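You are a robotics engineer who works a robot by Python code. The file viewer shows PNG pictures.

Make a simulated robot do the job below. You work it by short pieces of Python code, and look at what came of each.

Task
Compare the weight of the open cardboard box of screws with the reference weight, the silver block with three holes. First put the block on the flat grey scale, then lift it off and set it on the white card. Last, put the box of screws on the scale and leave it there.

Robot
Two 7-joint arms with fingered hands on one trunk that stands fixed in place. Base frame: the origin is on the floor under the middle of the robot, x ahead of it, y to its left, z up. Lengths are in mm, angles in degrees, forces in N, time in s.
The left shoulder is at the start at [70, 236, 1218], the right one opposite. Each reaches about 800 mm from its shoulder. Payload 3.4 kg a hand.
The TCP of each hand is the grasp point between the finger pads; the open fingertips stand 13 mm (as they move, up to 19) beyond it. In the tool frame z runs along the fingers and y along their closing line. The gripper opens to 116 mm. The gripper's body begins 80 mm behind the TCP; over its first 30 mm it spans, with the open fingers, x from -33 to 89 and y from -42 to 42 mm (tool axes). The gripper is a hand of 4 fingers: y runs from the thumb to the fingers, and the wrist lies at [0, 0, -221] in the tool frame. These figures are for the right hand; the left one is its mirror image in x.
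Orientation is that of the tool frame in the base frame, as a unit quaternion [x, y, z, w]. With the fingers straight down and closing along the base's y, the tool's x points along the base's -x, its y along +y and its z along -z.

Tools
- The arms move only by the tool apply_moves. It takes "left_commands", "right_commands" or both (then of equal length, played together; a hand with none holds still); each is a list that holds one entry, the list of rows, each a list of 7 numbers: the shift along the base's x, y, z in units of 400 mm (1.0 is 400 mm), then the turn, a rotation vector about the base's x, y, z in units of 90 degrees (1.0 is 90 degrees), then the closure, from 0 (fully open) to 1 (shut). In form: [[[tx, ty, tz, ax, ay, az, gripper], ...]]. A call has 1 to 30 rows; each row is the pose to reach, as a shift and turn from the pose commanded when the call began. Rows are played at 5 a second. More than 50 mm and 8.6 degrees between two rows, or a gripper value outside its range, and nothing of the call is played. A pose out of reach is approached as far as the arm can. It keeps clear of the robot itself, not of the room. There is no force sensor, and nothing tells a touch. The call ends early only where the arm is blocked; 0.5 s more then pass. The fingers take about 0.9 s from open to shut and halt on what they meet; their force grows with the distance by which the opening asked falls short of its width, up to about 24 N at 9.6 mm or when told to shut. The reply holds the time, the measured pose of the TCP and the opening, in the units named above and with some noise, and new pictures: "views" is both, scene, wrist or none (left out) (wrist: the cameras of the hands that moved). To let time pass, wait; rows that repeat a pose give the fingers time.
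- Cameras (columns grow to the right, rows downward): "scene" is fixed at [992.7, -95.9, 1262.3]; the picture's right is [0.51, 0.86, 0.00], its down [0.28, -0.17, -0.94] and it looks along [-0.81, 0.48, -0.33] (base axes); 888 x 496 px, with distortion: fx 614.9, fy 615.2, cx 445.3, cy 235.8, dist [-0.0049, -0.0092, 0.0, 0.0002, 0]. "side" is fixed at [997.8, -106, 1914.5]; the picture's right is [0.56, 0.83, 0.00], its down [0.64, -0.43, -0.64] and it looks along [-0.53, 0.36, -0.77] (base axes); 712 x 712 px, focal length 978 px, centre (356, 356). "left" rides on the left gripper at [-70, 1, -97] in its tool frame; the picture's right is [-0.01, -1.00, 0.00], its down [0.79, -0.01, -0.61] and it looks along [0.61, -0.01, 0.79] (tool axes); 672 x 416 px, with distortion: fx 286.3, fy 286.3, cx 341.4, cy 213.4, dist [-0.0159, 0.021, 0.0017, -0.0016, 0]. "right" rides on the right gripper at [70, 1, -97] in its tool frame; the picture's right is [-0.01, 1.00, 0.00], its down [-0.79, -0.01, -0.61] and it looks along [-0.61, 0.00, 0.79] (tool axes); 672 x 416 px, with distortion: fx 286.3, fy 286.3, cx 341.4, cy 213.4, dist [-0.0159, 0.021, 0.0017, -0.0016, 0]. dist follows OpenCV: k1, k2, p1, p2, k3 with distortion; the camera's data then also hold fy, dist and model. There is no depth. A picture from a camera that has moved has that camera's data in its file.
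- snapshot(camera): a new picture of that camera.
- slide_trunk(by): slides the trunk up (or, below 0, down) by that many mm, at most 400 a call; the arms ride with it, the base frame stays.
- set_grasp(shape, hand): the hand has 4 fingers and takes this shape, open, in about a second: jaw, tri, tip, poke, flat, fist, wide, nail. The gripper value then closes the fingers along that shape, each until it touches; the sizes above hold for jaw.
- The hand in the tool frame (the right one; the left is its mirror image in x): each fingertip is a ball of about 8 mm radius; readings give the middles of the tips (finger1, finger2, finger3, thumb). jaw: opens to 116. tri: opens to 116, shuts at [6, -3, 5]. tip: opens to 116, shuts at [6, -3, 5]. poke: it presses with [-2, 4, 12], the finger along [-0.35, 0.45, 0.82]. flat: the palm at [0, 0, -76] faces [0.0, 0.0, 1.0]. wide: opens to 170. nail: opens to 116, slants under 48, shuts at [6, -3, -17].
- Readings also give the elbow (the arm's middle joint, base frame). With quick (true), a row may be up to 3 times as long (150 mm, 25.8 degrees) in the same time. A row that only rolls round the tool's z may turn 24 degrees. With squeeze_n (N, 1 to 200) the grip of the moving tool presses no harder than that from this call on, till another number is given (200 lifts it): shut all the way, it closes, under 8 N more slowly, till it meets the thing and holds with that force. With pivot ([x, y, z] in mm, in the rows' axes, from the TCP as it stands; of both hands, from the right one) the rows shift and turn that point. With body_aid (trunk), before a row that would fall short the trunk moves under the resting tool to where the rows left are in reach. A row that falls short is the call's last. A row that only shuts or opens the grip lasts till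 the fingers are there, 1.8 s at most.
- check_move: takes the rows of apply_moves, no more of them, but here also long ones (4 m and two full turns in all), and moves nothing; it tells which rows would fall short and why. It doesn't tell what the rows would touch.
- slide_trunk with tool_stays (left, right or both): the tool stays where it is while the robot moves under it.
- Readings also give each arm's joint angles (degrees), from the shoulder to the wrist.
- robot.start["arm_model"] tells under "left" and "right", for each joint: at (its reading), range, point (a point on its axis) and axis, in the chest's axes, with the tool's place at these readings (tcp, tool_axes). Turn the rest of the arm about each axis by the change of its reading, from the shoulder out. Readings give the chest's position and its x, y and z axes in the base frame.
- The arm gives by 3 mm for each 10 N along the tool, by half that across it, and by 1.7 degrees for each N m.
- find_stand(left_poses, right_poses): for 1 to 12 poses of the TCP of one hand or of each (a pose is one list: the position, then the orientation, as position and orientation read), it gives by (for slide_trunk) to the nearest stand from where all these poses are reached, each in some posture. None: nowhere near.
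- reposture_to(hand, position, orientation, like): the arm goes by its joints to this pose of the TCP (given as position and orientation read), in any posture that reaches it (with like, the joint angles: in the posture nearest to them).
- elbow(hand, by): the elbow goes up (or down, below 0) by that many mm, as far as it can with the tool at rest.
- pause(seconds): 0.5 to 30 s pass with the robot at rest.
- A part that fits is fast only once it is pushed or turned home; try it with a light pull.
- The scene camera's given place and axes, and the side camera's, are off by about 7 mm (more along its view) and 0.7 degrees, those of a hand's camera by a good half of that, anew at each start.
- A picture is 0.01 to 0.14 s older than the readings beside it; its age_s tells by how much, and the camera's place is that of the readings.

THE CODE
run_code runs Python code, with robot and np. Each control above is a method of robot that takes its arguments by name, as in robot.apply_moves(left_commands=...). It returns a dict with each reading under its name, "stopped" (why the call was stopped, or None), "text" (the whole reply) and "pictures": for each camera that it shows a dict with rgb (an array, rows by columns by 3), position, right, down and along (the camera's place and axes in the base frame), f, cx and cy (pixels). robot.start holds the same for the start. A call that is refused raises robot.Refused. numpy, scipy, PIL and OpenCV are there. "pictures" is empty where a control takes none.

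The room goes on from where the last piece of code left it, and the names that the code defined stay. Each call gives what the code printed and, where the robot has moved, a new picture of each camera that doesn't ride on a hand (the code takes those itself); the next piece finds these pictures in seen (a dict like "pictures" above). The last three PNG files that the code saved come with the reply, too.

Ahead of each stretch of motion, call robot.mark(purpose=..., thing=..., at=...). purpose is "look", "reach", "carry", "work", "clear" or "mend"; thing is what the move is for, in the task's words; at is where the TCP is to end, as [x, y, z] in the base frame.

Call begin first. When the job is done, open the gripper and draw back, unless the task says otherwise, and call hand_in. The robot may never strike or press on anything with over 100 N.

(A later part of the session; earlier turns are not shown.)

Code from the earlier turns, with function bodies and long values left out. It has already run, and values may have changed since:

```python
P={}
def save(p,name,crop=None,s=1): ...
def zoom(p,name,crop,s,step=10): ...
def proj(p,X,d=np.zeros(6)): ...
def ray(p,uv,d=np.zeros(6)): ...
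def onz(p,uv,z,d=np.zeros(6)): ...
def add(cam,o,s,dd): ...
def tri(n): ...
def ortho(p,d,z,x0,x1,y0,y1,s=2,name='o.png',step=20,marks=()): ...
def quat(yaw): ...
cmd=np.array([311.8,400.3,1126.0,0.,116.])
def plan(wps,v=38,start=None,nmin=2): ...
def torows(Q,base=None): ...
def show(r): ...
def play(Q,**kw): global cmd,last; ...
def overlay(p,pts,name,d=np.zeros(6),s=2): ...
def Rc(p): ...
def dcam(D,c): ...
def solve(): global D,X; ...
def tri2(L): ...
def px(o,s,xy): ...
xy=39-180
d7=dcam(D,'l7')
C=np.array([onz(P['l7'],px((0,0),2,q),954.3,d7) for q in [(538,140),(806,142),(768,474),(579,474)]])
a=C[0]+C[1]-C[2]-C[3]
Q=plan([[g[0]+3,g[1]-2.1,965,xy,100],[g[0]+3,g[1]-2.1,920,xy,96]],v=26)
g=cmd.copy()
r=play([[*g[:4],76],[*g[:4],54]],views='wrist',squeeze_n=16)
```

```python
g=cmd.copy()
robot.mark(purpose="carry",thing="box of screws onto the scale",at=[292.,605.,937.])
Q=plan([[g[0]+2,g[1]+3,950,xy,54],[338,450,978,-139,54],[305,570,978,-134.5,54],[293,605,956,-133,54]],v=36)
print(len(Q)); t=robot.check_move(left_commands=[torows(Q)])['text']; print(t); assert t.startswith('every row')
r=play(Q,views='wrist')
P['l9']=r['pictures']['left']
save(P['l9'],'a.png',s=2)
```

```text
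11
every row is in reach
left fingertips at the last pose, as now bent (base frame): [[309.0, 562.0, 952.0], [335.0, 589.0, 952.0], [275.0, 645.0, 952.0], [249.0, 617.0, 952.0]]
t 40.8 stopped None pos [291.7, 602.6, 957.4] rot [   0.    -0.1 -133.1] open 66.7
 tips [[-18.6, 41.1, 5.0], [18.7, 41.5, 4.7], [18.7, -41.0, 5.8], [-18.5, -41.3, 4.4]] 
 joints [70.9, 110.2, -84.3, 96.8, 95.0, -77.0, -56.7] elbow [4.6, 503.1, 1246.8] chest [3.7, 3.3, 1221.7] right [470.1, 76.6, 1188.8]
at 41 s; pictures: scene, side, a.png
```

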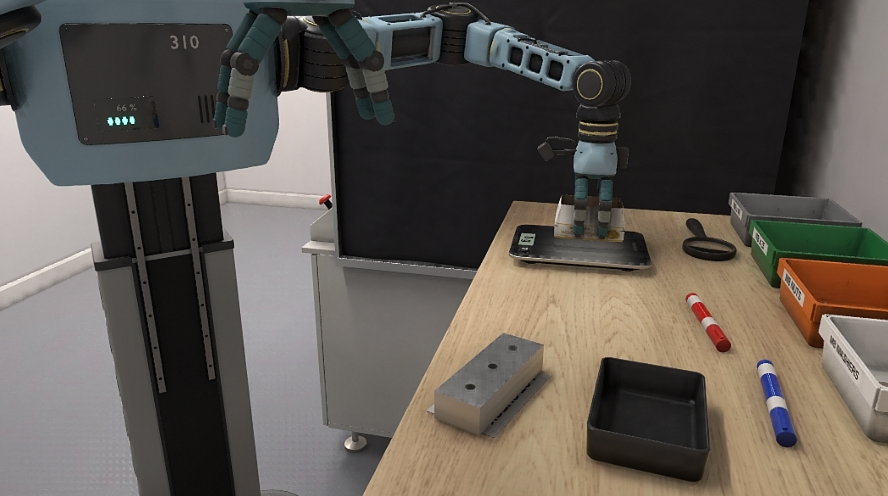

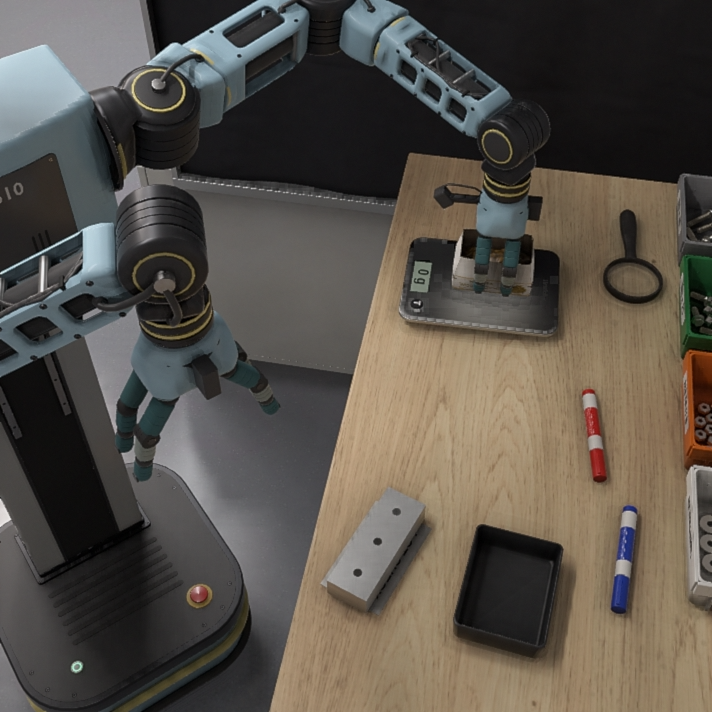

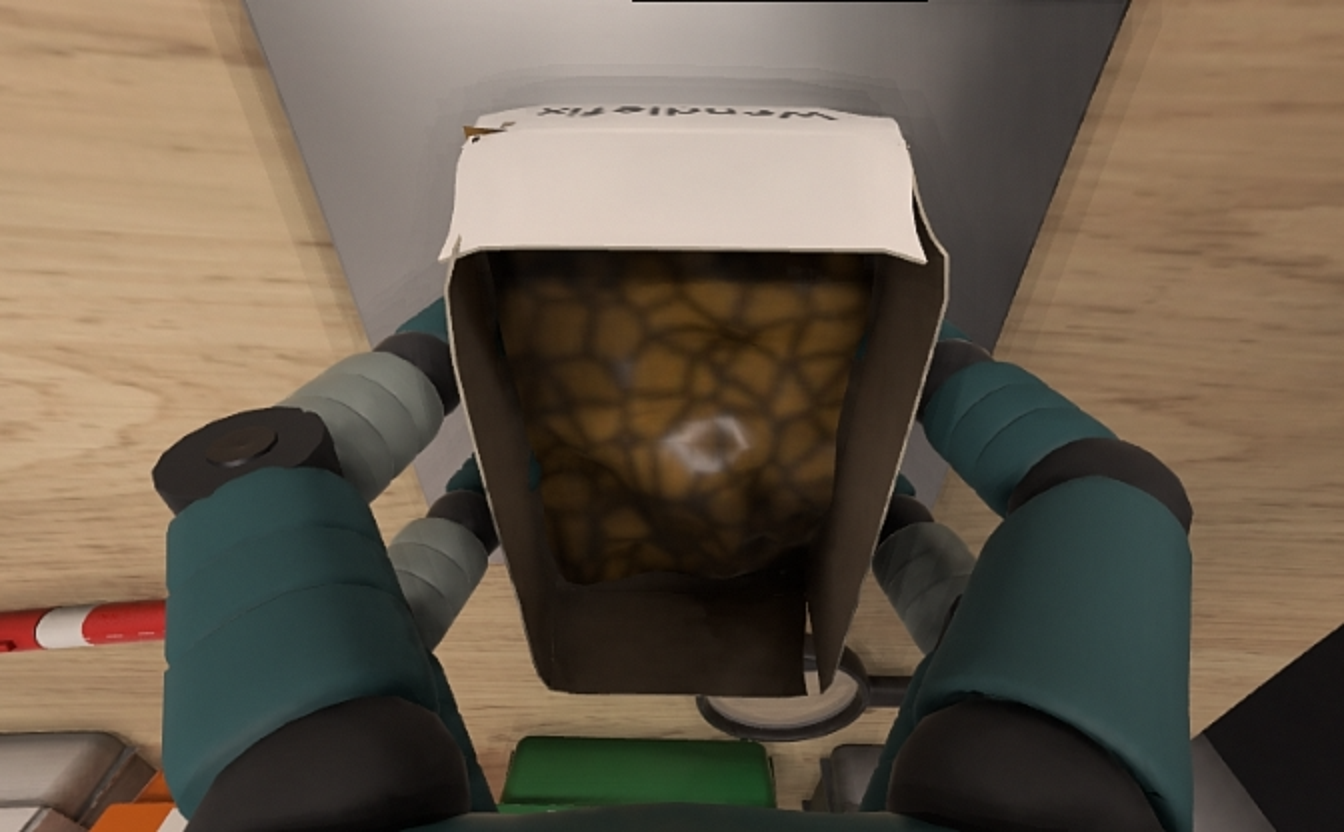

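```python
g=cmd.copy()
robot.mark(purpose="carry",thing="box of screws onto the scale",at=[292.,603.,937.])
r=play([[g[0],g[1],z,g[3],54] for z in (949,942,937.8,935.8)])
def disp(name):
    p=robot.snapshot(camera='side')['pictures']['side']
    save({'rgb':np.rot90(np.asarray(p['rgb'])[205:345,390:570])},name,s=5)
disp('a.png')
```

```text
t 41.9 stopped None pos [291.7, 602.6, 939.3] rot [   0.    -0.1 -133.1] open 66.7
 tips [[-18.6, 41.1, 5.0], [18.7, 41.5, 4.7], [18.7, -41.0, 5.8], [-18.5, -41.3, 4.4]] 
 joints [69.8, 109.1, -86.6, 95.8, 95.1, -73.6, -56.9] elbow [10.7, 505.0, 1242.5] chest [2.1, 3.2, 1220.3] right [469.5, 76.0, 1189.0]
at 42 s; pictures: scene, side, a.png
```

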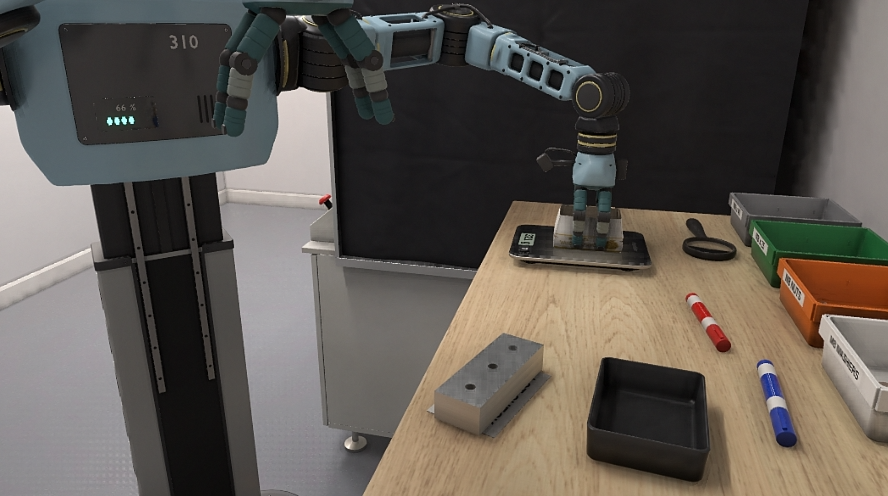

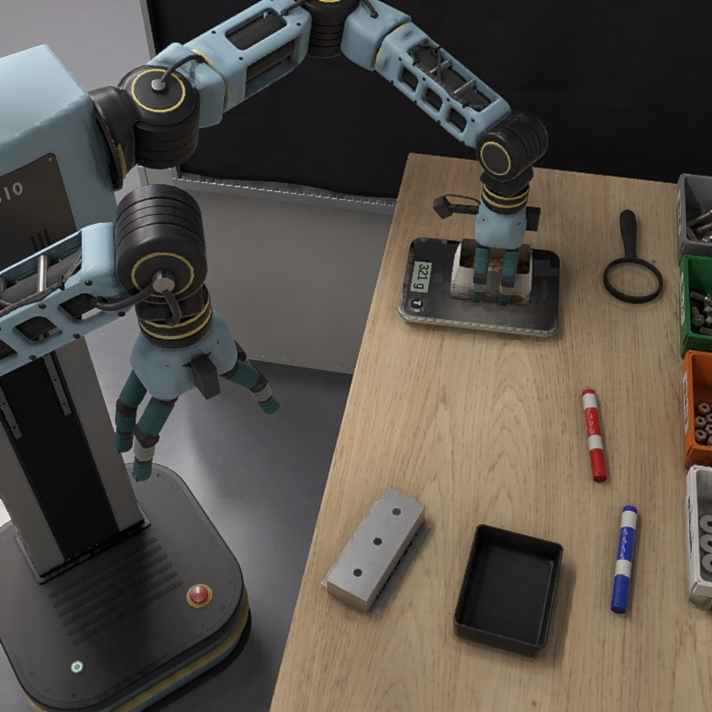

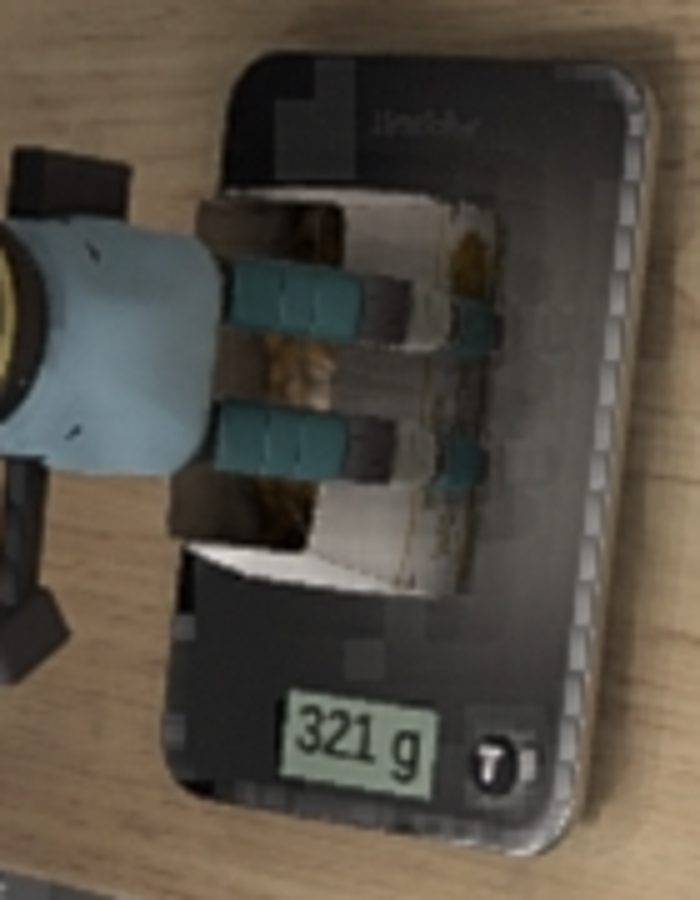

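```python
g=cmd.copy()
st=np.array([*g[:4],106])
Q=plan([[g[0],g[1],1005,g[3],110],[300,575,1065,g[3],116],[312,500,1100,g[3],116]],v=42,start=st)
t=robot.check_move(left_commands=[torows(Q)])['text']; print(t); assert t.startswith('every row')
robot.mark(purpose="clear",thing="box of screws on the scale",at=[312.,500.,1100.])
r=play(np.vstack([st,Q]))
disp('a.png')
ps=robot.snapshot(camera='side')['pictures']['side']
save({'rgb':np.hstack([P['side']['rgb'],ps['rgb']])},'b.png')
zoom(robot.snapshot(camera='scene')['pictures']['scene'],'c.png',(410,180,680,450),4)
```

```text
every row is in reach
left fingertips at the last pose, as now bent (base frame): [[328.0, 457.0, 1096.0], [354.0, 484.0, 1096.0], [294.0, 540.0, 1096.0], [268.0, 512.0, 1097.0]]
t 45.0 stopped None pos [310.1, 498.0, 1099.6] rot [   0.     0.1 -133.1] open 115.8
 tips [[-18.5, 66.9, 4.2], [18.6, 66.1, 4.2], [18.9, -66.2, 3.7], [-19.7, -65.8, 4.7]] 
 joints [72.9, 108.8, -57.2, 112.8, 101.5, -102.9, -36.2] elbow [12.9, 503.8, 1245.3] chest [2.1, 2.9, 1213.7] right [469.8, 76.3, 1188.8]
at 45 s; pictures: scene, side, a.png, b.png, c.png
```

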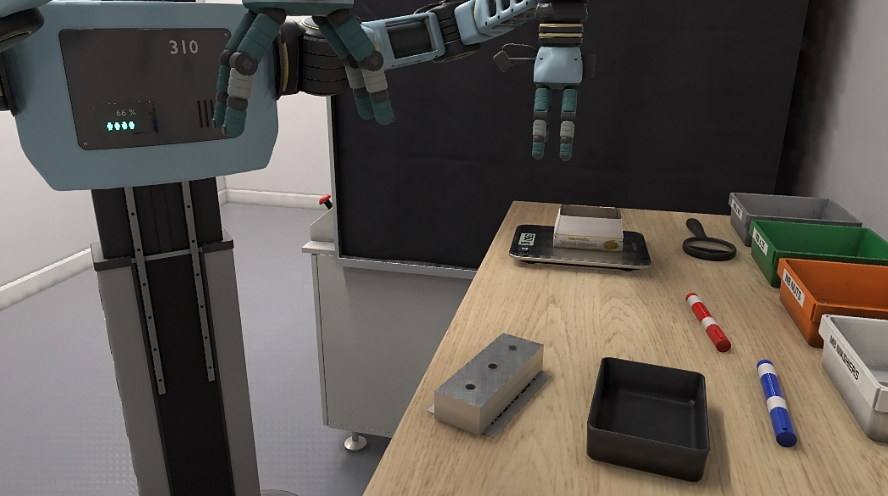

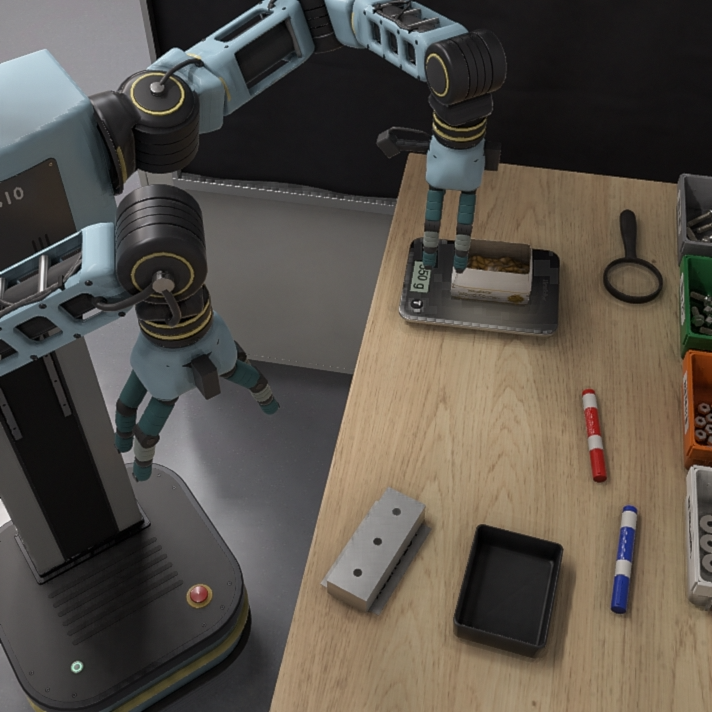

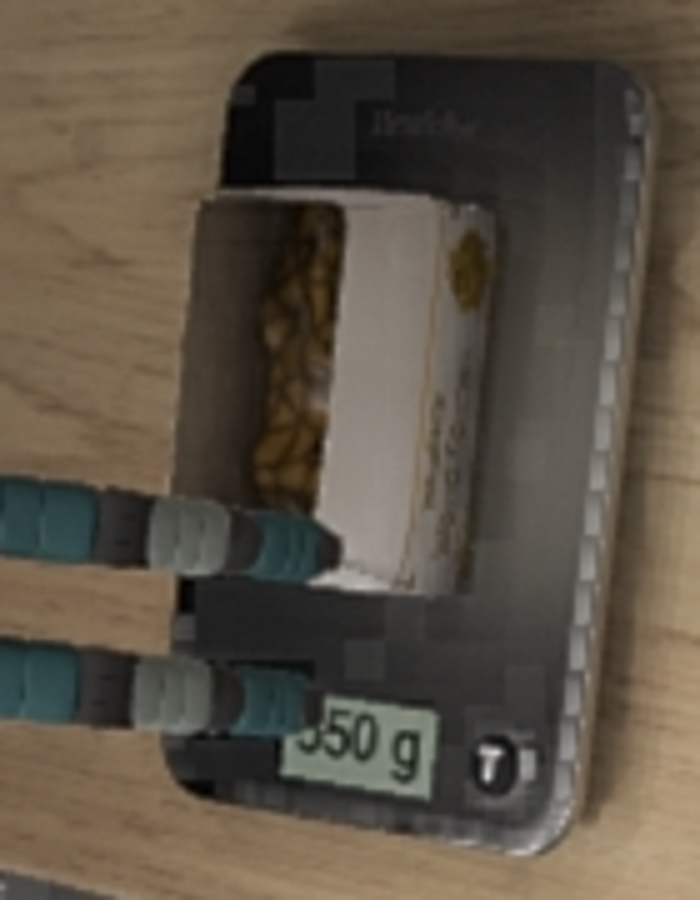

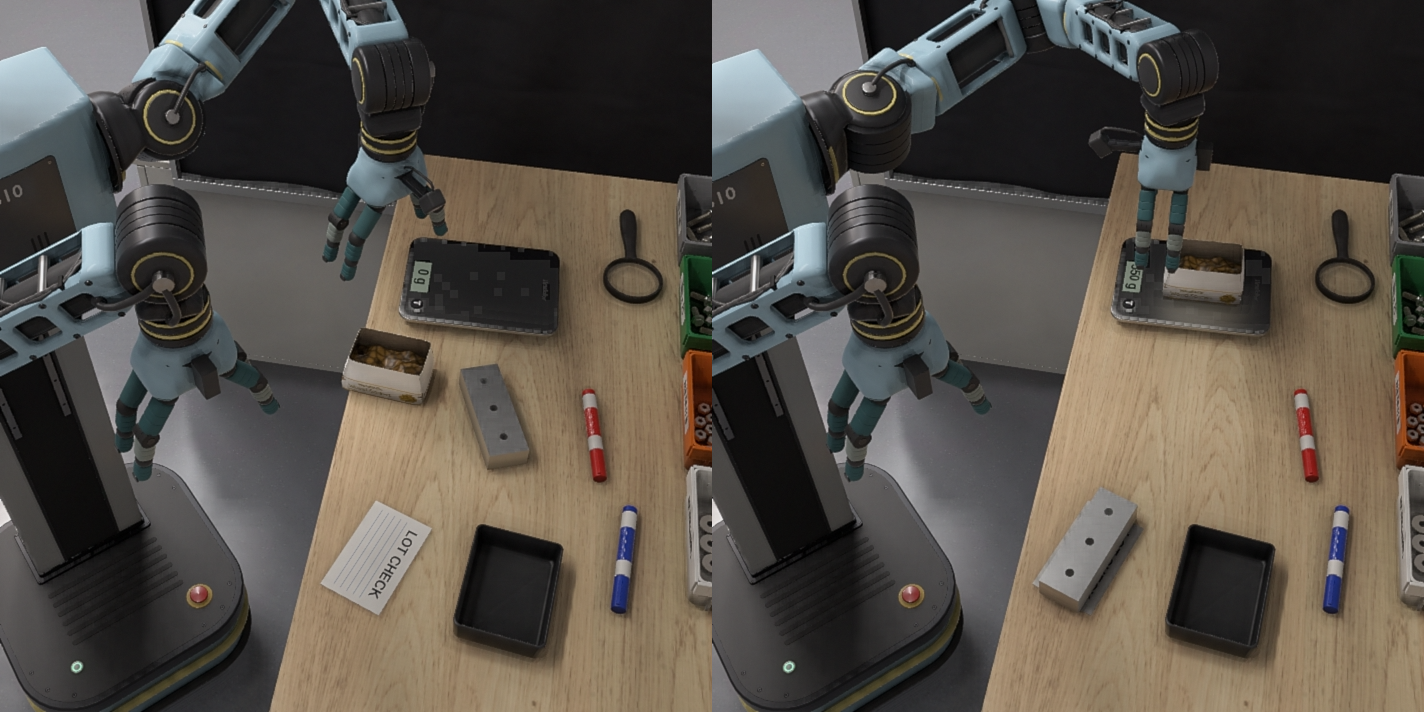

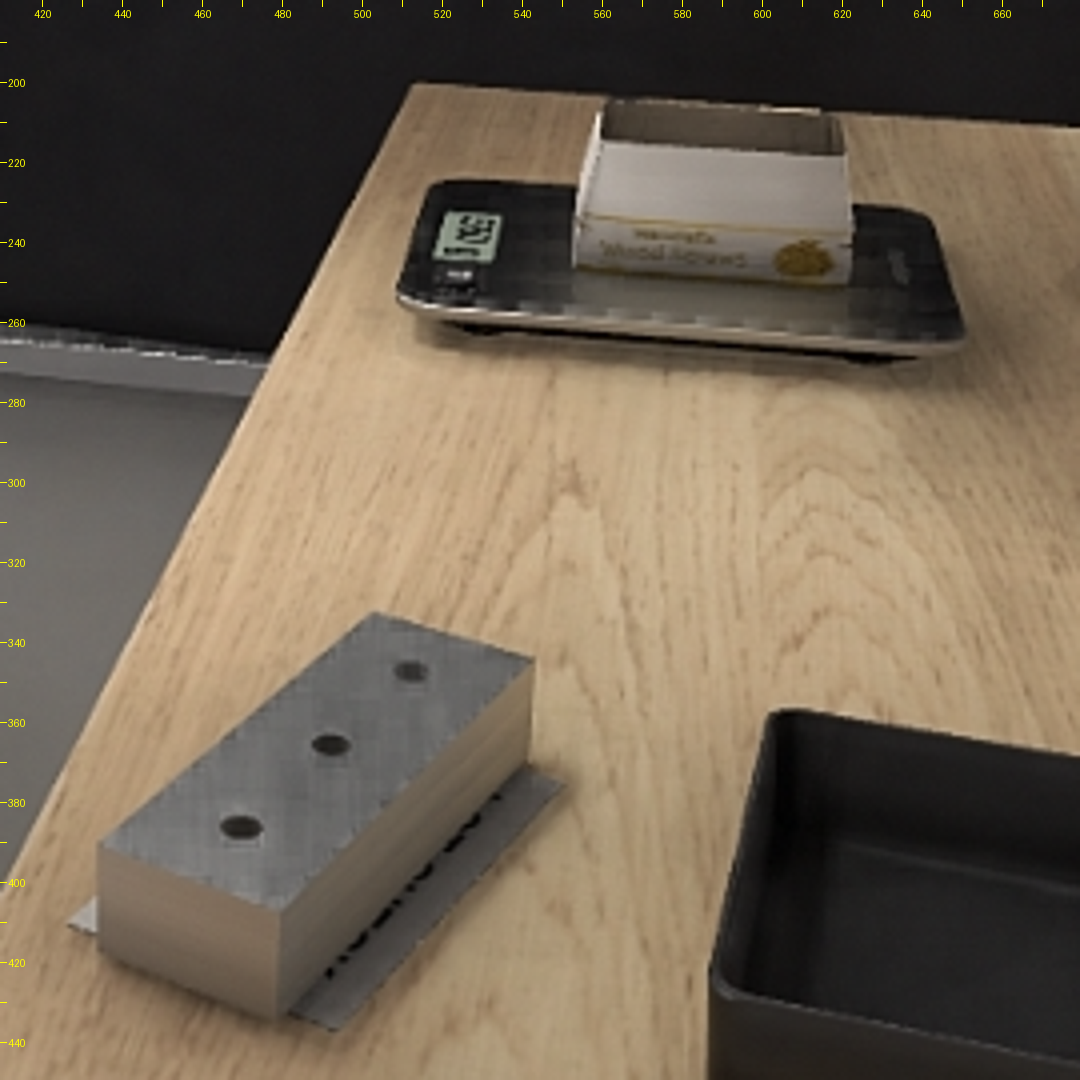

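```python
p=robot.snapshot(camera='left')['pictures']['left']
save({'rgb':np.rot90(np.asarray(p['rgb']),2)},'a.png',s=2)
```

```text
at 45 s; pictures: a.png
```

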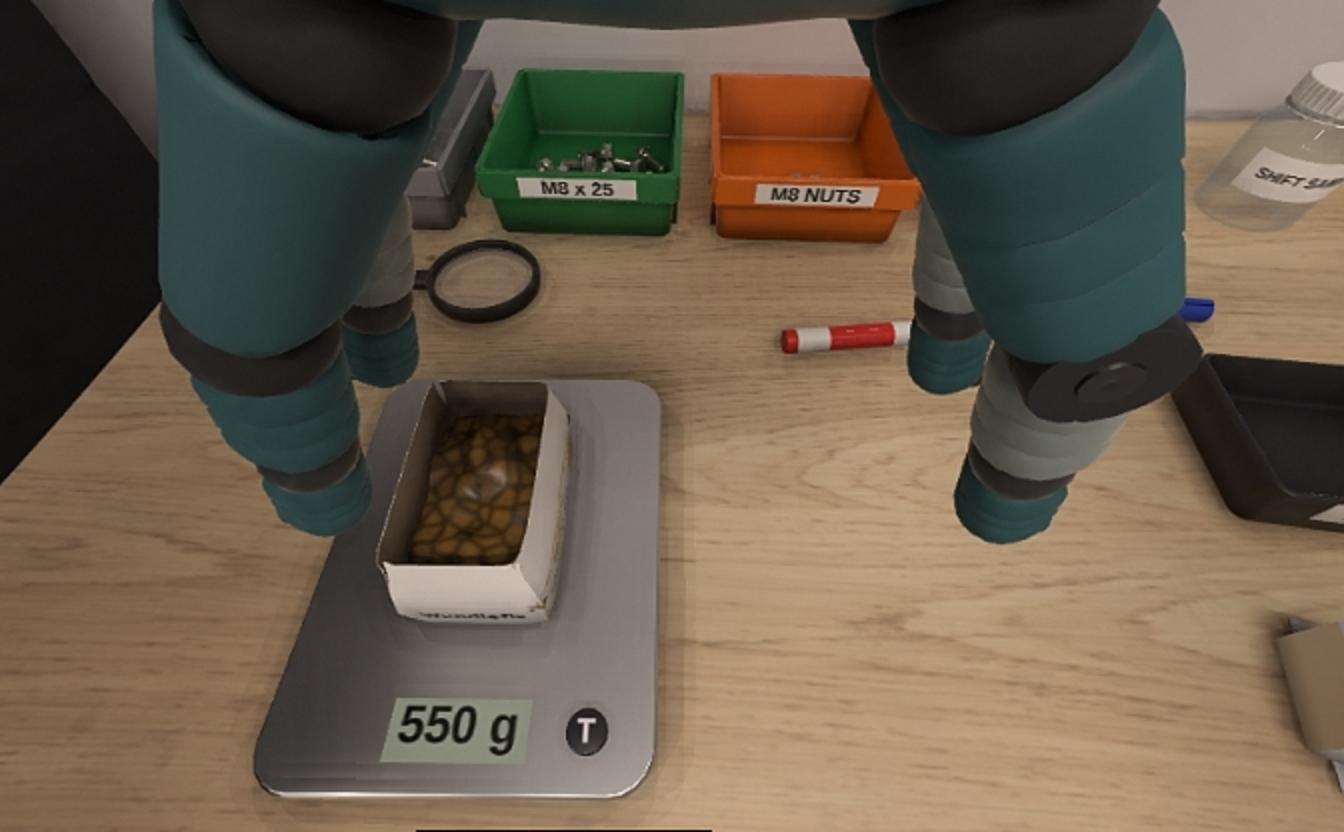

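Request:
hand_in()

```text
Handed in.
```

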